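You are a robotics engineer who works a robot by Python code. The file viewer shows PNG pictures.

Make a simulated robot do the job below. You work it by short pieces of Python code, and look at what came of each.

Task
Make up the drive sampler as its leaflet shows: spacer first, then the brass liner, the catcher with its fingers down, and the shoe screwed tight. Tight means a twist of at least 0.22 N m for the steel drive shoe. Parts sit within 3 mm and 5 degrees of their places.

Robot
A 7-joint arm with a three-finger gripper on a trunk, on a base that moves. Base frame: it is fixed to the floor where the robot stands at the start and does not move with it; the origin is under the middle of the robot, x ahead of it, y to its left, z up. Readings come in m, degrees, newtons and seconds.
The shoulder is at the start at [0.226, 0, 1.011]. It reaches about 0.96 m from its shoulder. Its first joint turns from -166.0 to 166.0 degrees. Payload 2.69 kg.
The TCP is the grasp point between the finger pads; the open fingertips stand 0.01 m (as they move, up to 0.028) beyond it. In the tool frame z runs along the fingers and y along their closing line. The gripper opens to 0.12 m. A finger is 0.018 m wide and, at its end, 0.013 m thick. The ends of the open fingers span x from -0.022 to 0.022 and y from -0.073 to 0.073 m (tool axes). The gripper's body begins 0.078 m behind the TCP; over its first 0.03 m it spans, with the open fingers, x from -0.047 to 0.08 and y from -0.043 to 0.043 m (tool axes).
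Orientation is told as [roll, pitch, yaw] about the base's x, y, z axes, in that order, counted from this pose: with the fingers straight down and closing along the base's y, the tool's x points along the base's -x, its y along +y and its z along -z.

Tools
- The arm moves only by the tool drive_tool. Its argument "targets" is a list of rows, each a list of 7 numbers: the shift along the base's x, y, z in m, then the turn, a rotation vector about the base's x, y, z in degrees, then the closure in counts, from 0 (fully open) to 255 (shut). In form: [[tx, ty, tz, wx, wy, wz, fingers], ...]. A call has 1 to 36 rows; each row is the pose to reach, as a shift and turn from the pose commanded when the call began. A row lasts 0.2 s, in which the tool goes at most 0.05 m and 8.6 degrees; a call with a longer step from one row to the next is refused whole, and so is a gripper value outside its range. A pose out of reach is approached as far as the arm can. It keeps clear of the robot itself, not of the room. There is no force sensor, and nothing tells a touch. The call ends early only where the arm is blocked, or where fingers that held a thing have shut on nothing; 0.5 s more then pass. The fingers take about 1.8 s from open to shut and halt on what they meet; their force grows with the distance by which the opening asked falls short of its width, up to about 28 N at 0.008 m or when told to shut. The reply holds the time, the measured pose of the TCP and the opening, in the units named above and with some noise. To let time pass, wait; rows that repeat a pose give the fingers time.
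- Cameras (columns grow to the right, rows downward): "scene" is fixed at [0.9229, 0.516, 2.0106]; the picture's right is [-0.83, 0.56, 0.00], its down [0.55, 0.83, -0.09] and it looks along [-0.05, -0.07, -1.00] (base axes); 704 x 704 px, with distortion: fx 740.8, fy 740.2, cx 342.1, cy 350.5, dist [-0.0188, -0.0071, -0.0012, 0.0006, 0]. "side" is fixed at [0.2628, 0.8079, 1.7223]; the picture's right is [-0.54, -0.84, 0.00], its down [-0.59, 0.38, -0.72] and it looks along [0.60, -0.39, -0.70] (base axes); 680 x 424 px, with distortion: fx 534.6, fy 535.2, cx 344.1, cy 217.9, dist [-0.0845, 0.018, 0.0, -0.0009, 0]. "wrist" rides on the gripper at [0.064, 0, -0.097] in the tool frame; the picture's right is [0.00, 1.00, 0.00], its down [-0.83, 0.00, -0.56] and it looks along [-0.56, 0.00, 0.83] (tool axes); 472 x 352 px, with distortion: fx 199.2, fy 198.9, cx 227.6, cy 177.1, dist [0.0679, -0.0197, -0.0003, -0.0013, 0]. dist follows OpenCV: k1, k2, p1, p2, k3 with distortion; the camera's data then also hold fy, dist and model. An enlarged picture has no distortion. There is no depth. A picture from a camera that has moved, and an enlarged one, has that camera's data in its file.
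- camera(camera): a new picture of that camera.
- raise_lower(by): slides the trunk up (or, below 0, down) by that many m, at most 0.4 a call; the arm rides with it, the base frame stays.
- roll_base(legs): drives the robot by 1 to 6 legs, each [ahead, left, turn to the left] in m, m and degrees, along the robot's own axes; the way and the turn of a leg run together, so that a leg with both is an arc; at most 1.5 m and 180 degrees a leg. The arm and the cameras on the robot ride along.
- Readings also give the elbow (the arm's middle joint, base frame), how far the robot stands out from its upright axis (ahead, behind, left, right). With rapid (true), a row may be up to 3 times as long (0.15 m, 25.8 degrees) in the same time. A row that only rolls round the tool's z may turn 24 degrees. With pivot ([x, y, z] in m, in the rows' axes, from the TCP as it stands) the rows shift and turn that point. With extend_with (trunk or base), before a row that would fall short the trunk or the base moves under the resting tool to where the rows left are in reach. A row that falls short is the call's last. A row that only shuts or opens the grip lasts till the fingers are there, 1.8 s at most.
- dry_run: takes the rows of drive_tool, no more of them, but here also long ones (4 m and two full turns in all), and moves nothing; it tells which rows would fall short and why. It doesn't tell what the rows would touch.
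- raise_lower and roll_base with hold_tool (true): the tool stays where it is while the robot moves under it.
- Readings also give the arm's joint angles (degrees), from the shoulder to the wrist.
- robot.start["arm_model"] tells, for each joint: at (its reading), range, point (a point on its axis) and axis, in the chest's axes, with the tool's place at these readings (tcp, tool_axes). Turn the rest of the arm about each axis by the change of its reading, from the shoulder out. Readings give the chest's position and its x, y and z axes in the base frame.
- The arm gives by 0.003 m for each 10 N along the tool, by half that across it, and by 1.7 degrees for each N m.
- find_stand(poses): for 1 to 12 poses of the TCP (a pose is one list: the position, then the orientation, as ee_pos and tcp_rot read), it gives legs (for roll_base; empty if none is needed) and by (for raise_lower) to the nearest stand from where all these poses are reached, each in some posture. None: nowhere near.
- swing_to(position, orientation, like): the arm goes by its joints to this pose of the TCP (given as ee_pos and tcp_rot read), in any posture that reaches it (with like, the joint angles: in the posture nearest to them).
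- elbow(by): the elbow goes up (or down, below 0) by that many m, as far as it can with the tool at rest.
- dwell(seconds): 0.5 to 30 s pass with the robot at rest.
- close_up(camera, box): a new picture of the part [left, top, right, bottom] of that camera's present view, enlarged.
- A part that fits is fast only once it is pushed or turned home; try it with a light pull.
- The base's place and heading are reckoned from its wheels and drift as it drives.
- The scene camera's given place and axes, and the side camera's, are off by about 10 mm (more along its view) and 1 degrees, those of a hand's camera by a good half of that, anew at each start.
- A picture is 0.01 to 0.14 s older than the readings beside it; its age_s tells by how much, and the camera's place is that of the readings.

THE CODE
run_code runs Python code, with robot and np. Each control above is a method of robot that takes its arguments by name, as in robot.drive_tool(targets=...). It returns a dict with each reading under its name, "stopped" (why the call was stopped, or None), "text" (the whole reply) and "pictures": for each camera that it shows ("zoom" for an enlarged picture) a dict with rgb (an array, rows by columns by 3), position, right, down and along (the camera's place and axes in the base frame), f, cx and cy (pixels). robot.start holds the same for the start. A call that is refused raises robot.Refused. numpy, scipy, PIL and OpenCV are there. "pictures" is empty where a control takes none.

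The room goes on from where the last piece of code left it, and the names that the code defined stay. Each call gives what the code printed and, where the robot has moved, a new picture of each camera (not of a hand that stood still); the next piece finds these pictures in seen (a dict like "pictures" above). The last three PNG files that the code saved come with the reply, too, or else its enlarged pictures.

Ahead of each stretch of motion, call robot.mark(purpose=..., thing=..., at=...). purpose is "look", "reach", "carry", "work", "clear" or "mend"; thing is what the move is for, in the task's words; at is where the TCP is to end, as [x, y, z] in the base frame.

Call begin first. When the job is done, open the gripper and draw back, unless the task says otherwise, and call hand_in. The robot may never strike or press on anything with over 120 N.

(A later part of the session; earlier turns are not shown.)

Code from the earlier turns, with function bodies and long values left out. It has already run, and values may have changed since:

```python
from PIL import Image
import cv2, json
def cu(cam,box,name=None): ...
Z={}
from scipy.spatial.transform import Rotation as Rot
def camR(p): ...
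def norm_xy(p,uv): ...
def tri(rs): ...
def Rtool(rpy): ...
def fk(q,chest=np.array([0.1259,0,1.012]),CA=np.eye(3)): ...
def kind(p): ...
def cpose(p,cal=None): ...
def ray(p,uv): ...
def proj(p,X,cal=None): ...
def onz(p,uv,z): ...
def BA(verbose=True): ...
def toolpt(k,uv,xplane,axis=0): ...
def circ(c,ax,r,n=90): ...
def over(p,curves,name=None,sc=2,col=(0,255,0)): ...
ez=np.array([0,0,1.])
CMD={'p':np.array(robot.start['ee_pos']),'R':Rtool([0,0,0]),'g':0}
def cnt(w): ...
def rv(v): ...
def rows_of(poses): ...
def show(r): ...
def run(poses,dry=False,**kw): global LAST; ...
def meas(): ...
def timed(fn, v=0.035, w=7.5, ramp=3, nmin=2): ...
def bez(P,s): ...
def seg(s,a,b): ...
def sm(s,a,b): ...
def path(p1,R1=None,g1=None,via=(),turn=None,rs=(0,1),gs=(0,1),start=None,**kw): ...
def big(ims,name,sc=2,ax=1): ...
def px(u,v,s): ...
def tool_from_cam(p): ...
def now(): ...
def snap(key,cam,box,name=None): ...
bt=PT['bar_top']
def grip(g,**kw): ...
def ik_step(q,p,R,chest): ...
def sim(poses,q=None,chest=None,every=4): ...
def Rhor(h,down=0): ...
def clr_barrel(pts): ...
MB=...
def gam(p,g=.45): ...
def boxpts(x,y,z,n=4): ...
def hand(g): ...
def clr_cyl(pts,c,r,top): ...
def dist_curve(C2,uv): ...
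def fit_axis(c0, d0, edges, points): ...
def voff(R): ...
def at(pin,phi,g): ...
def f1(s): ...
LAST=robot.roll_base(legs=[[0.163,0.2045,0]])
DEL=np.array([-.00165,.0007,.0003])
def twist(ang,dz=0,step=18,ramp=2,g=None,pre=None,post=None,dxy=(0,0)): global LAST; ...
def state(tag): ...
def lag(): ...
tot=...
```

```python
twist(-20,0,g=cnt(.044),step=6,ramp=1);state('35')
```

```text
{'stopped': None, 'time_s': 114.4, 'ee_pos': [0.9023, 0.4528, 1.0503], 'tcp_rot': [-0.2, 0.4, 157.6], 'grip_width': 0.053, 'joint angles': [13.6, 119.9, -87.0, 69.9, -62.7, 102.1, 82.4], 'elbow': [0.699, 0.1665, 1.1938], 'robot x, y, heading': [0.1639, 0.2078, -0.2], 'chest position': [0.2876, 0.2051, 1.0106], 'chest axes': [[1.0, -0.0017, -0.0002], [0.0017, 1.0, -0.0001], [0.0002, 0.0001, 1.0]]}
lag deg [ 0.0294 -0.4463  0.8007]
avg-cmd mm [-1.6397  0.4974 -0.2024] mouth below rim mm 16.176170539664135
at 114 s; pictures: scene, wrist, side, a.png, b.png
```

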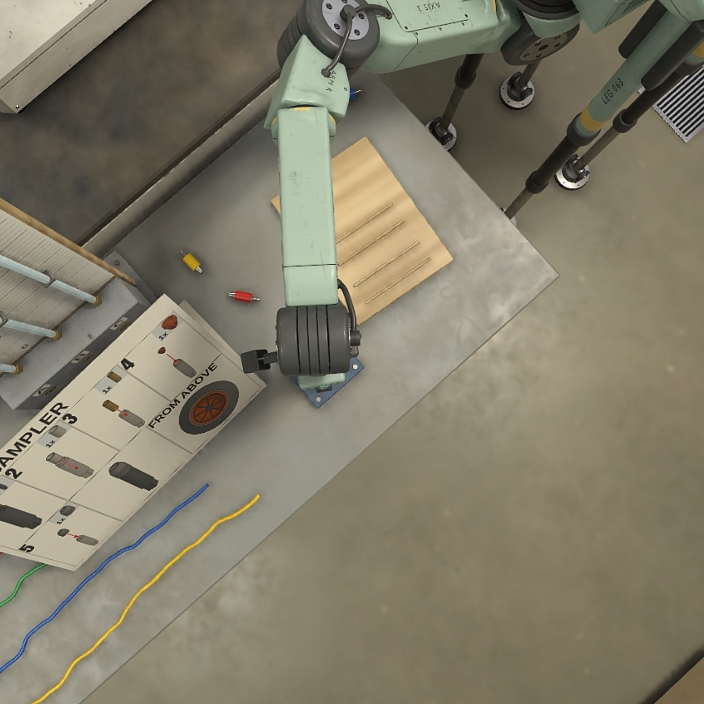

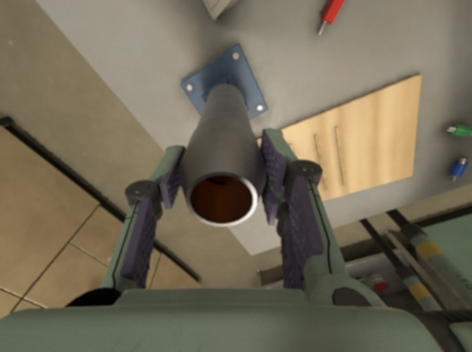

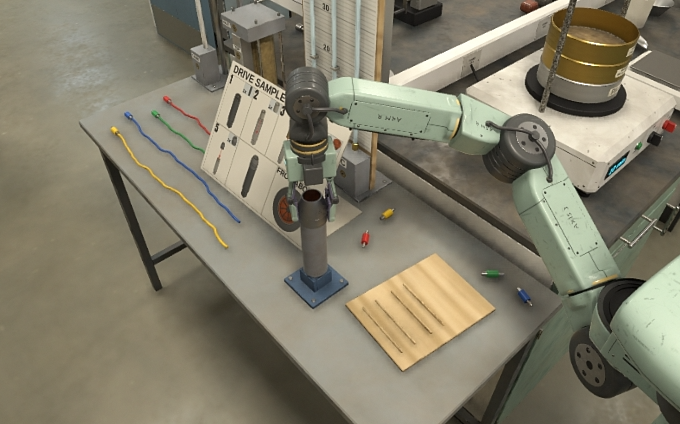

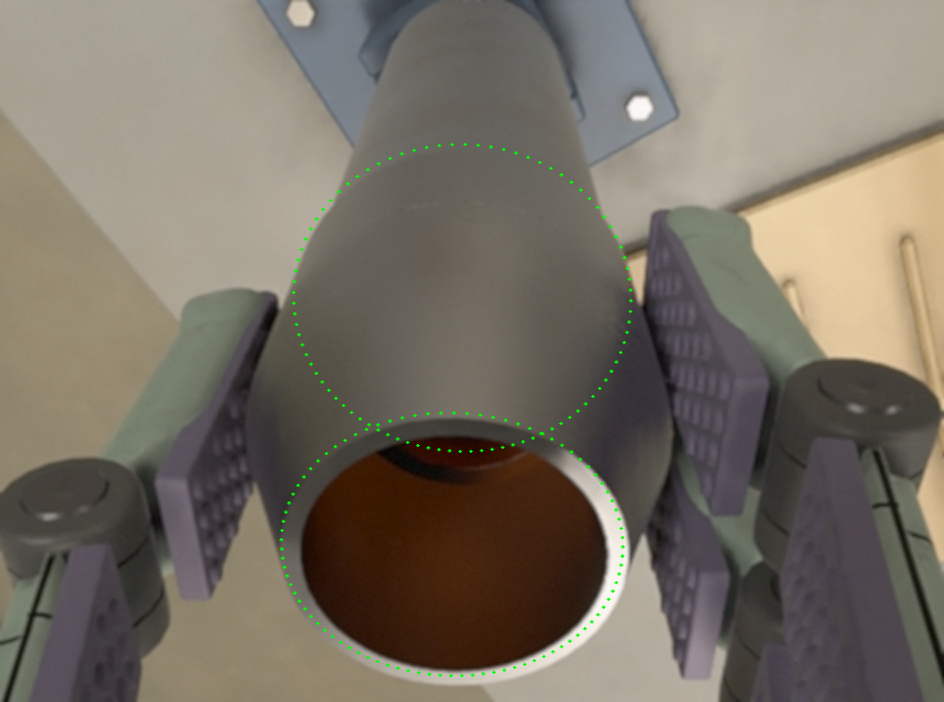

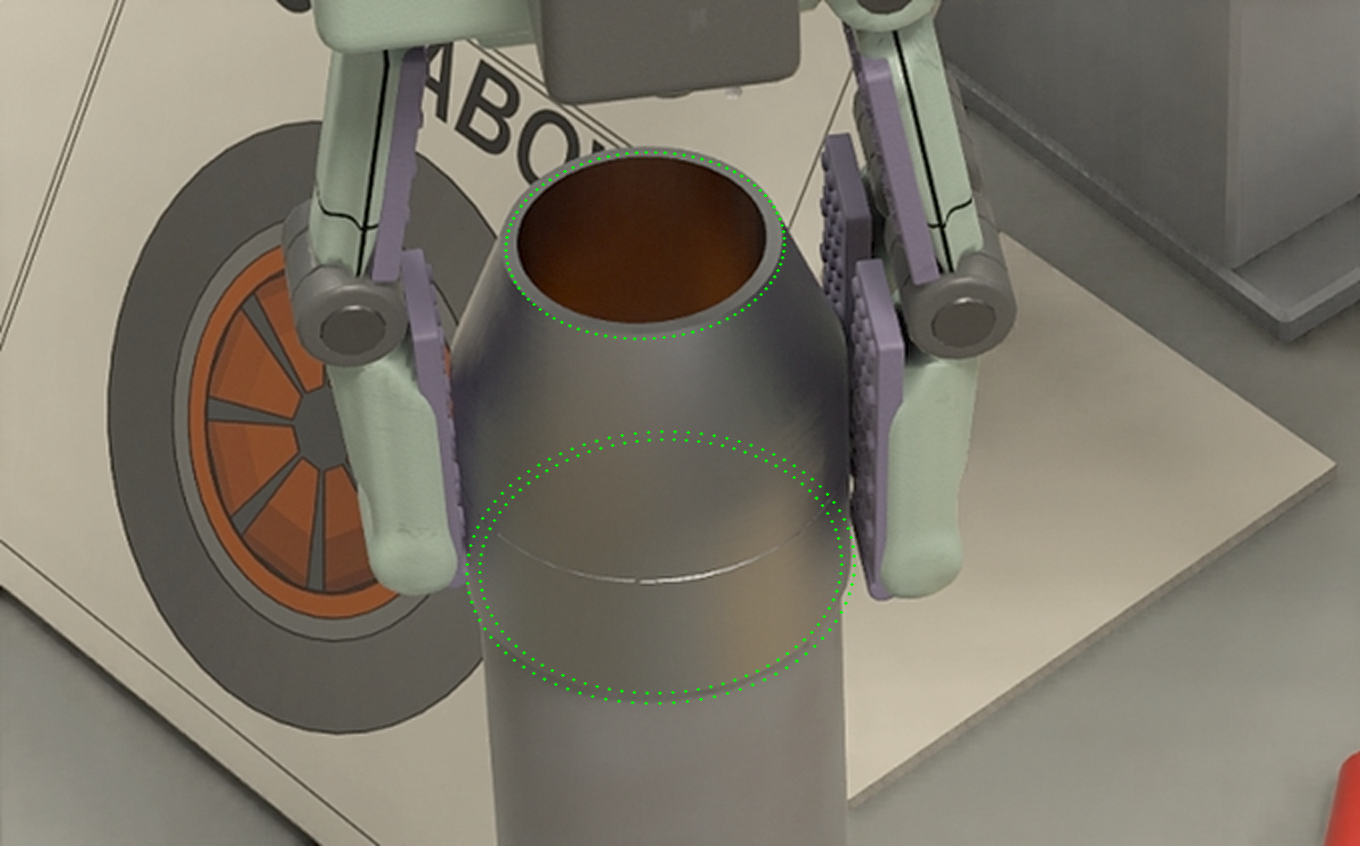

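```python
p0=CMD['p'].copy();Rq=CMD['R'];g=CMD['g']
run([(p0+ez*.0013,Rq,g),(p0+ez*.0026,Rq,g)]);snap('si36','side',[272,178,357,240])
def shift(a,b,box):
    f=lambda k:cv2.cvtColor(Z[k]['rgb'],cv2.COLOR_RGB2GRAY)[box[1]:box[3],box[0]:box[2]].astype(np.float32)
    A,B=f(a),f(b);return cv2.phaseCorrelate(A,B,cv2.createHanningWindow(A.shape[::-1],cv2.CV_32F))
print('shoe top shift px under pull (2.7 px/mm)',shift('si35','si36',[250,80,394,180]),' during last twist',shift('si34','si35',[250,80,394,180]))
robot.mark(purpose='clear',thing='drive shoe',at=list(map(float,p0+[-.10,-.06,.04])))
grip(cnt(.080));print('unloaded lag',lag())
big([Z['si36']],'a',1)
```

```text
{'stopped': None, 'time_s': 114.9, 'ee_pos': [0.9024, 0.4529, 1.0503], 'tcp_rot': [-0.1, 0.2, 157.3], 'grip_width': 0.053, 'joint angles': [13.5, 119.9, -87.0, 69.7, -62.6, 102.2, 82.5], 'elbow': [0.6954, 0.1637, 1.193], 'robot x, y, heading': [0.1638, 0.2078, -0.2], 'chest position': [0.2877, 0.205, 1.0104], 'chest axes': [[1.0, -0.0019, -0.0004], [0.0019, 1.0, -0.0001], [0.0004, 0.0001, 1.0]]}
meas-cmd mm [-0.4476  1.0389 -2.5222] deg [ 0.0141 -0.2232  0.5002]
shoe top shift px under pull (2.7 px/mm) ((-0.26931015745289244, 0.06312294819347386), 0.9299080324172974)  during last twist ((0.1832692197959176, -0.07976315080701823), 0.8863906509346432)
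{'stopped': None, 'time_s': 116.3, 'ee_pos': [0.9014, 0.4522, 1.0522], 'tcp_rot': [0.5, 0.1, 156.7], 'grip_width': 0.0795, 'joint angles': [12.9, 120.1, -87.3, 68.6, -62.5, 103.1, 82.7], 'elbow': [0.7008, 0.1706, 1.1936], 'robot x, y, heading': [0.1639, 0.2078, -0.2], 'chest position': [0.2875, 0.205, 1.0106], 'chest axes': [[1.0, -0.0019, 0.0], [0.0019, 1.0, 0.0], [0.0, 0.0, 1.0]]}
meas-cmd mm [-1.4476  0.3389 -0.6222] deg [-0.4989  0.1055 -0.1004]
unloaded lag -0.10043567230831364
at 116 s; pictures: scene, wrist, side, a.png
```

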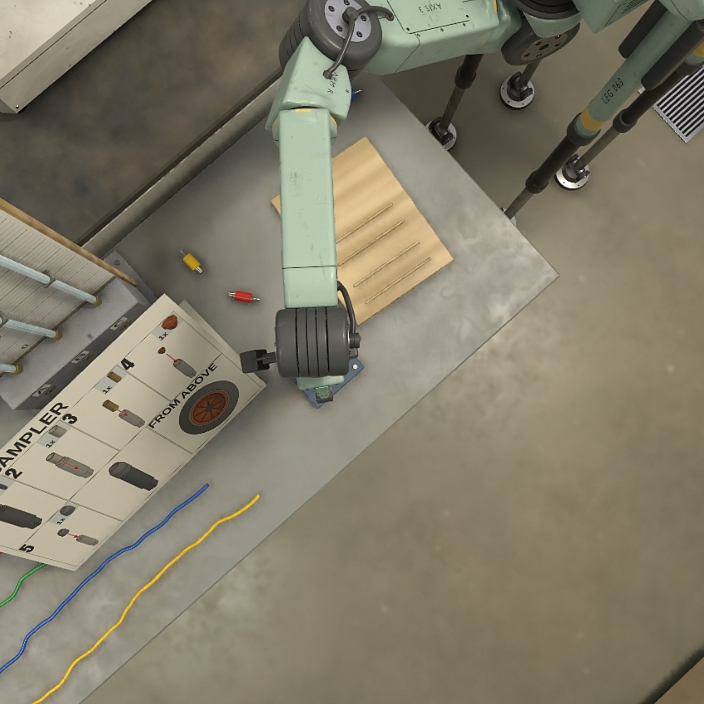

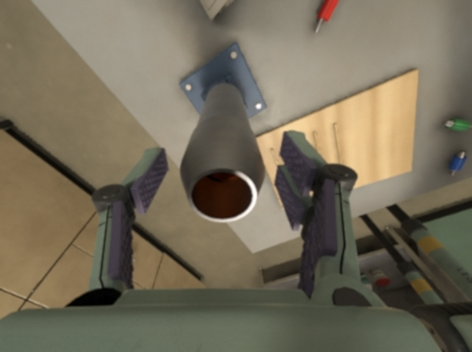

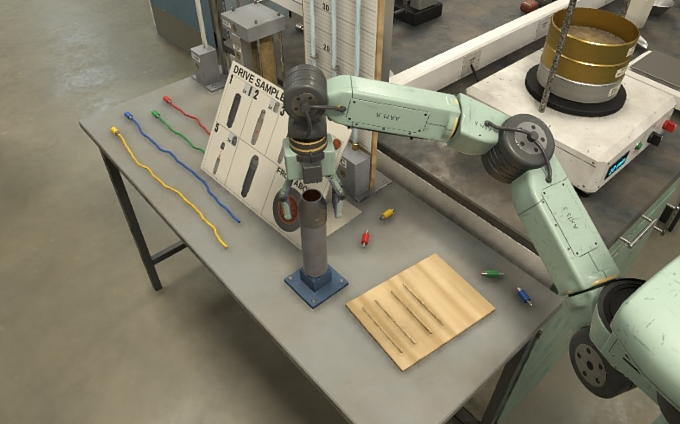

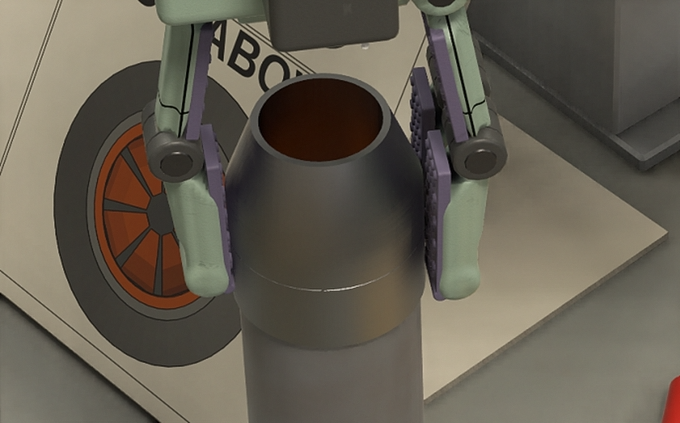

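```python
p0=CMD['p'].copy();back=-CMD['R'][:,0];end=p0+[-.19,.02,.02]
P=path(end,g1=0,via=[p0+back*.11+ez*.012],gs=(0,.6),v=.03)
print([round(float(clr_cyl(p+DEL+hand(g)@R_.T,bt,.027,bt[2]+.045)),3) for p,R_,g in P])
d=robot.dry_run(targets=rows_of(P))['text'];print(d)
if d.startswith('every'):
    robot.mark(purpose='clear',thing='drive shoe',at=list(map(float,end)))
    run(P)
    snap('scF','scene',[278,317,358,397]);snap('siF','side',[265,180,365,315])
    Image.fromarray(gam(Z['scF'],.7)).save('a.png');over(Z['siF'],[MB[1],circ(bt-ez*.150,ez,.0252)],'b',2)
```

```text
[0.014, 0.016, 0.025, 0.046, 0.068, 0.082, 0.089, 0.099, 0.107, 0.111]
every row is in reach
{'stopped': None, 'time_s': 118.8, 'ee_pos': [0.7113, 0.4736, 1.0725], 'tcp_rot': [-0.2, 0.1, 156.7], 'grip_width': 0.12, 'joint angles': [19.4, 117.3, -65.3, 100.8, -57.4, 106.2, 115.4], 'elbow': [0.6907, 0.1289, 1.1918], 'robot x, y, heading': [0.1639, 0.2078, -0.2], 'chest position': [0.2875, 0.2049, 1.0106], 'chest axes': [[1.0, -0.0019, 0.0], [0.0019, 1.0, 0.0], [0.0, 0.0, 1.0]]}
meas-cmd mm [-1.5476  1.7389 -0.3222] deg [ 0.1443 -0.1708 -0.0998]
at 119 s; pictures: scene, wrist, side, a.png, b.png
```

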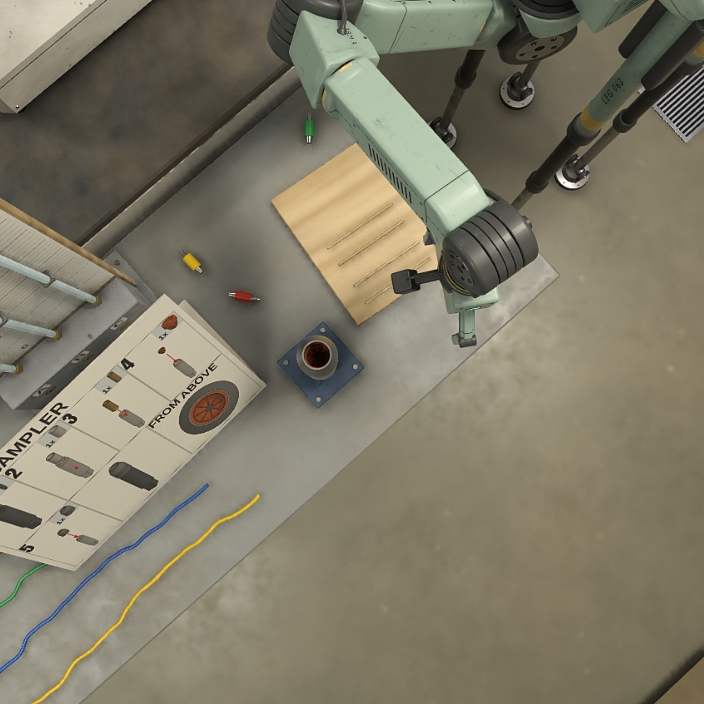

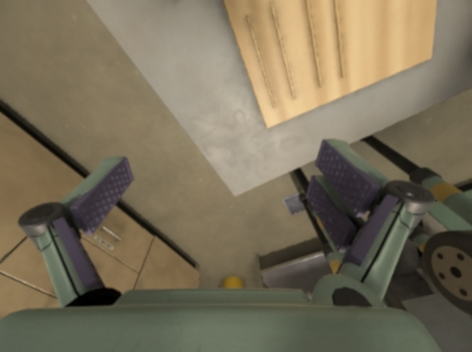

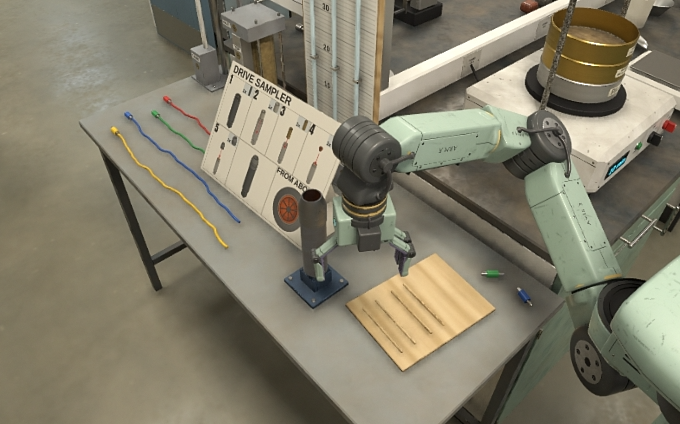

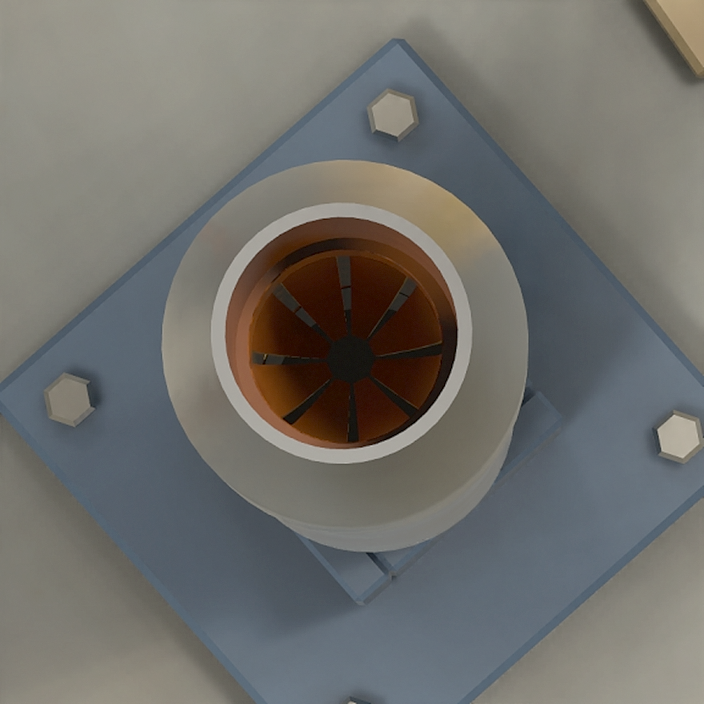

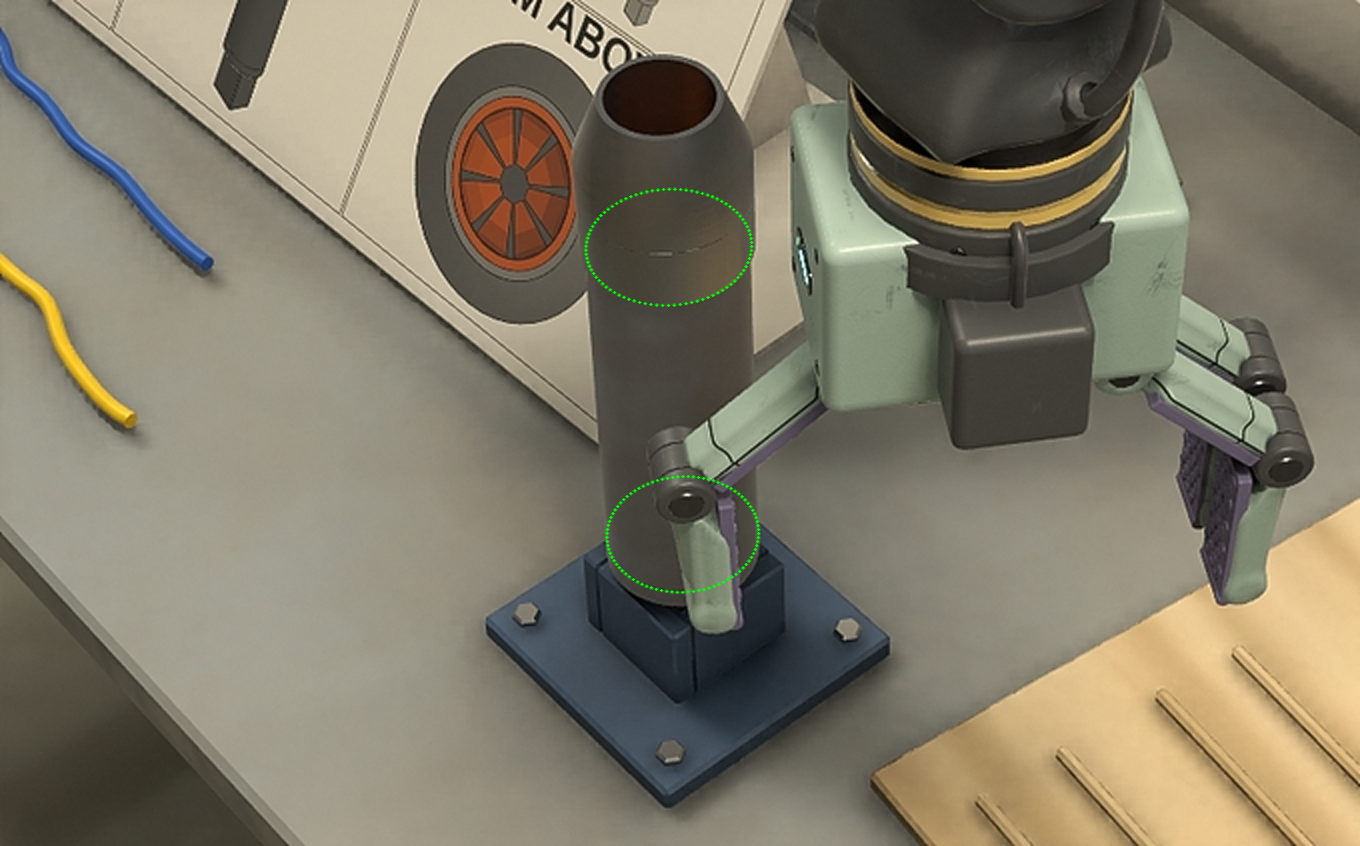

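Request:
hand_in()

```text
Handed in.
```

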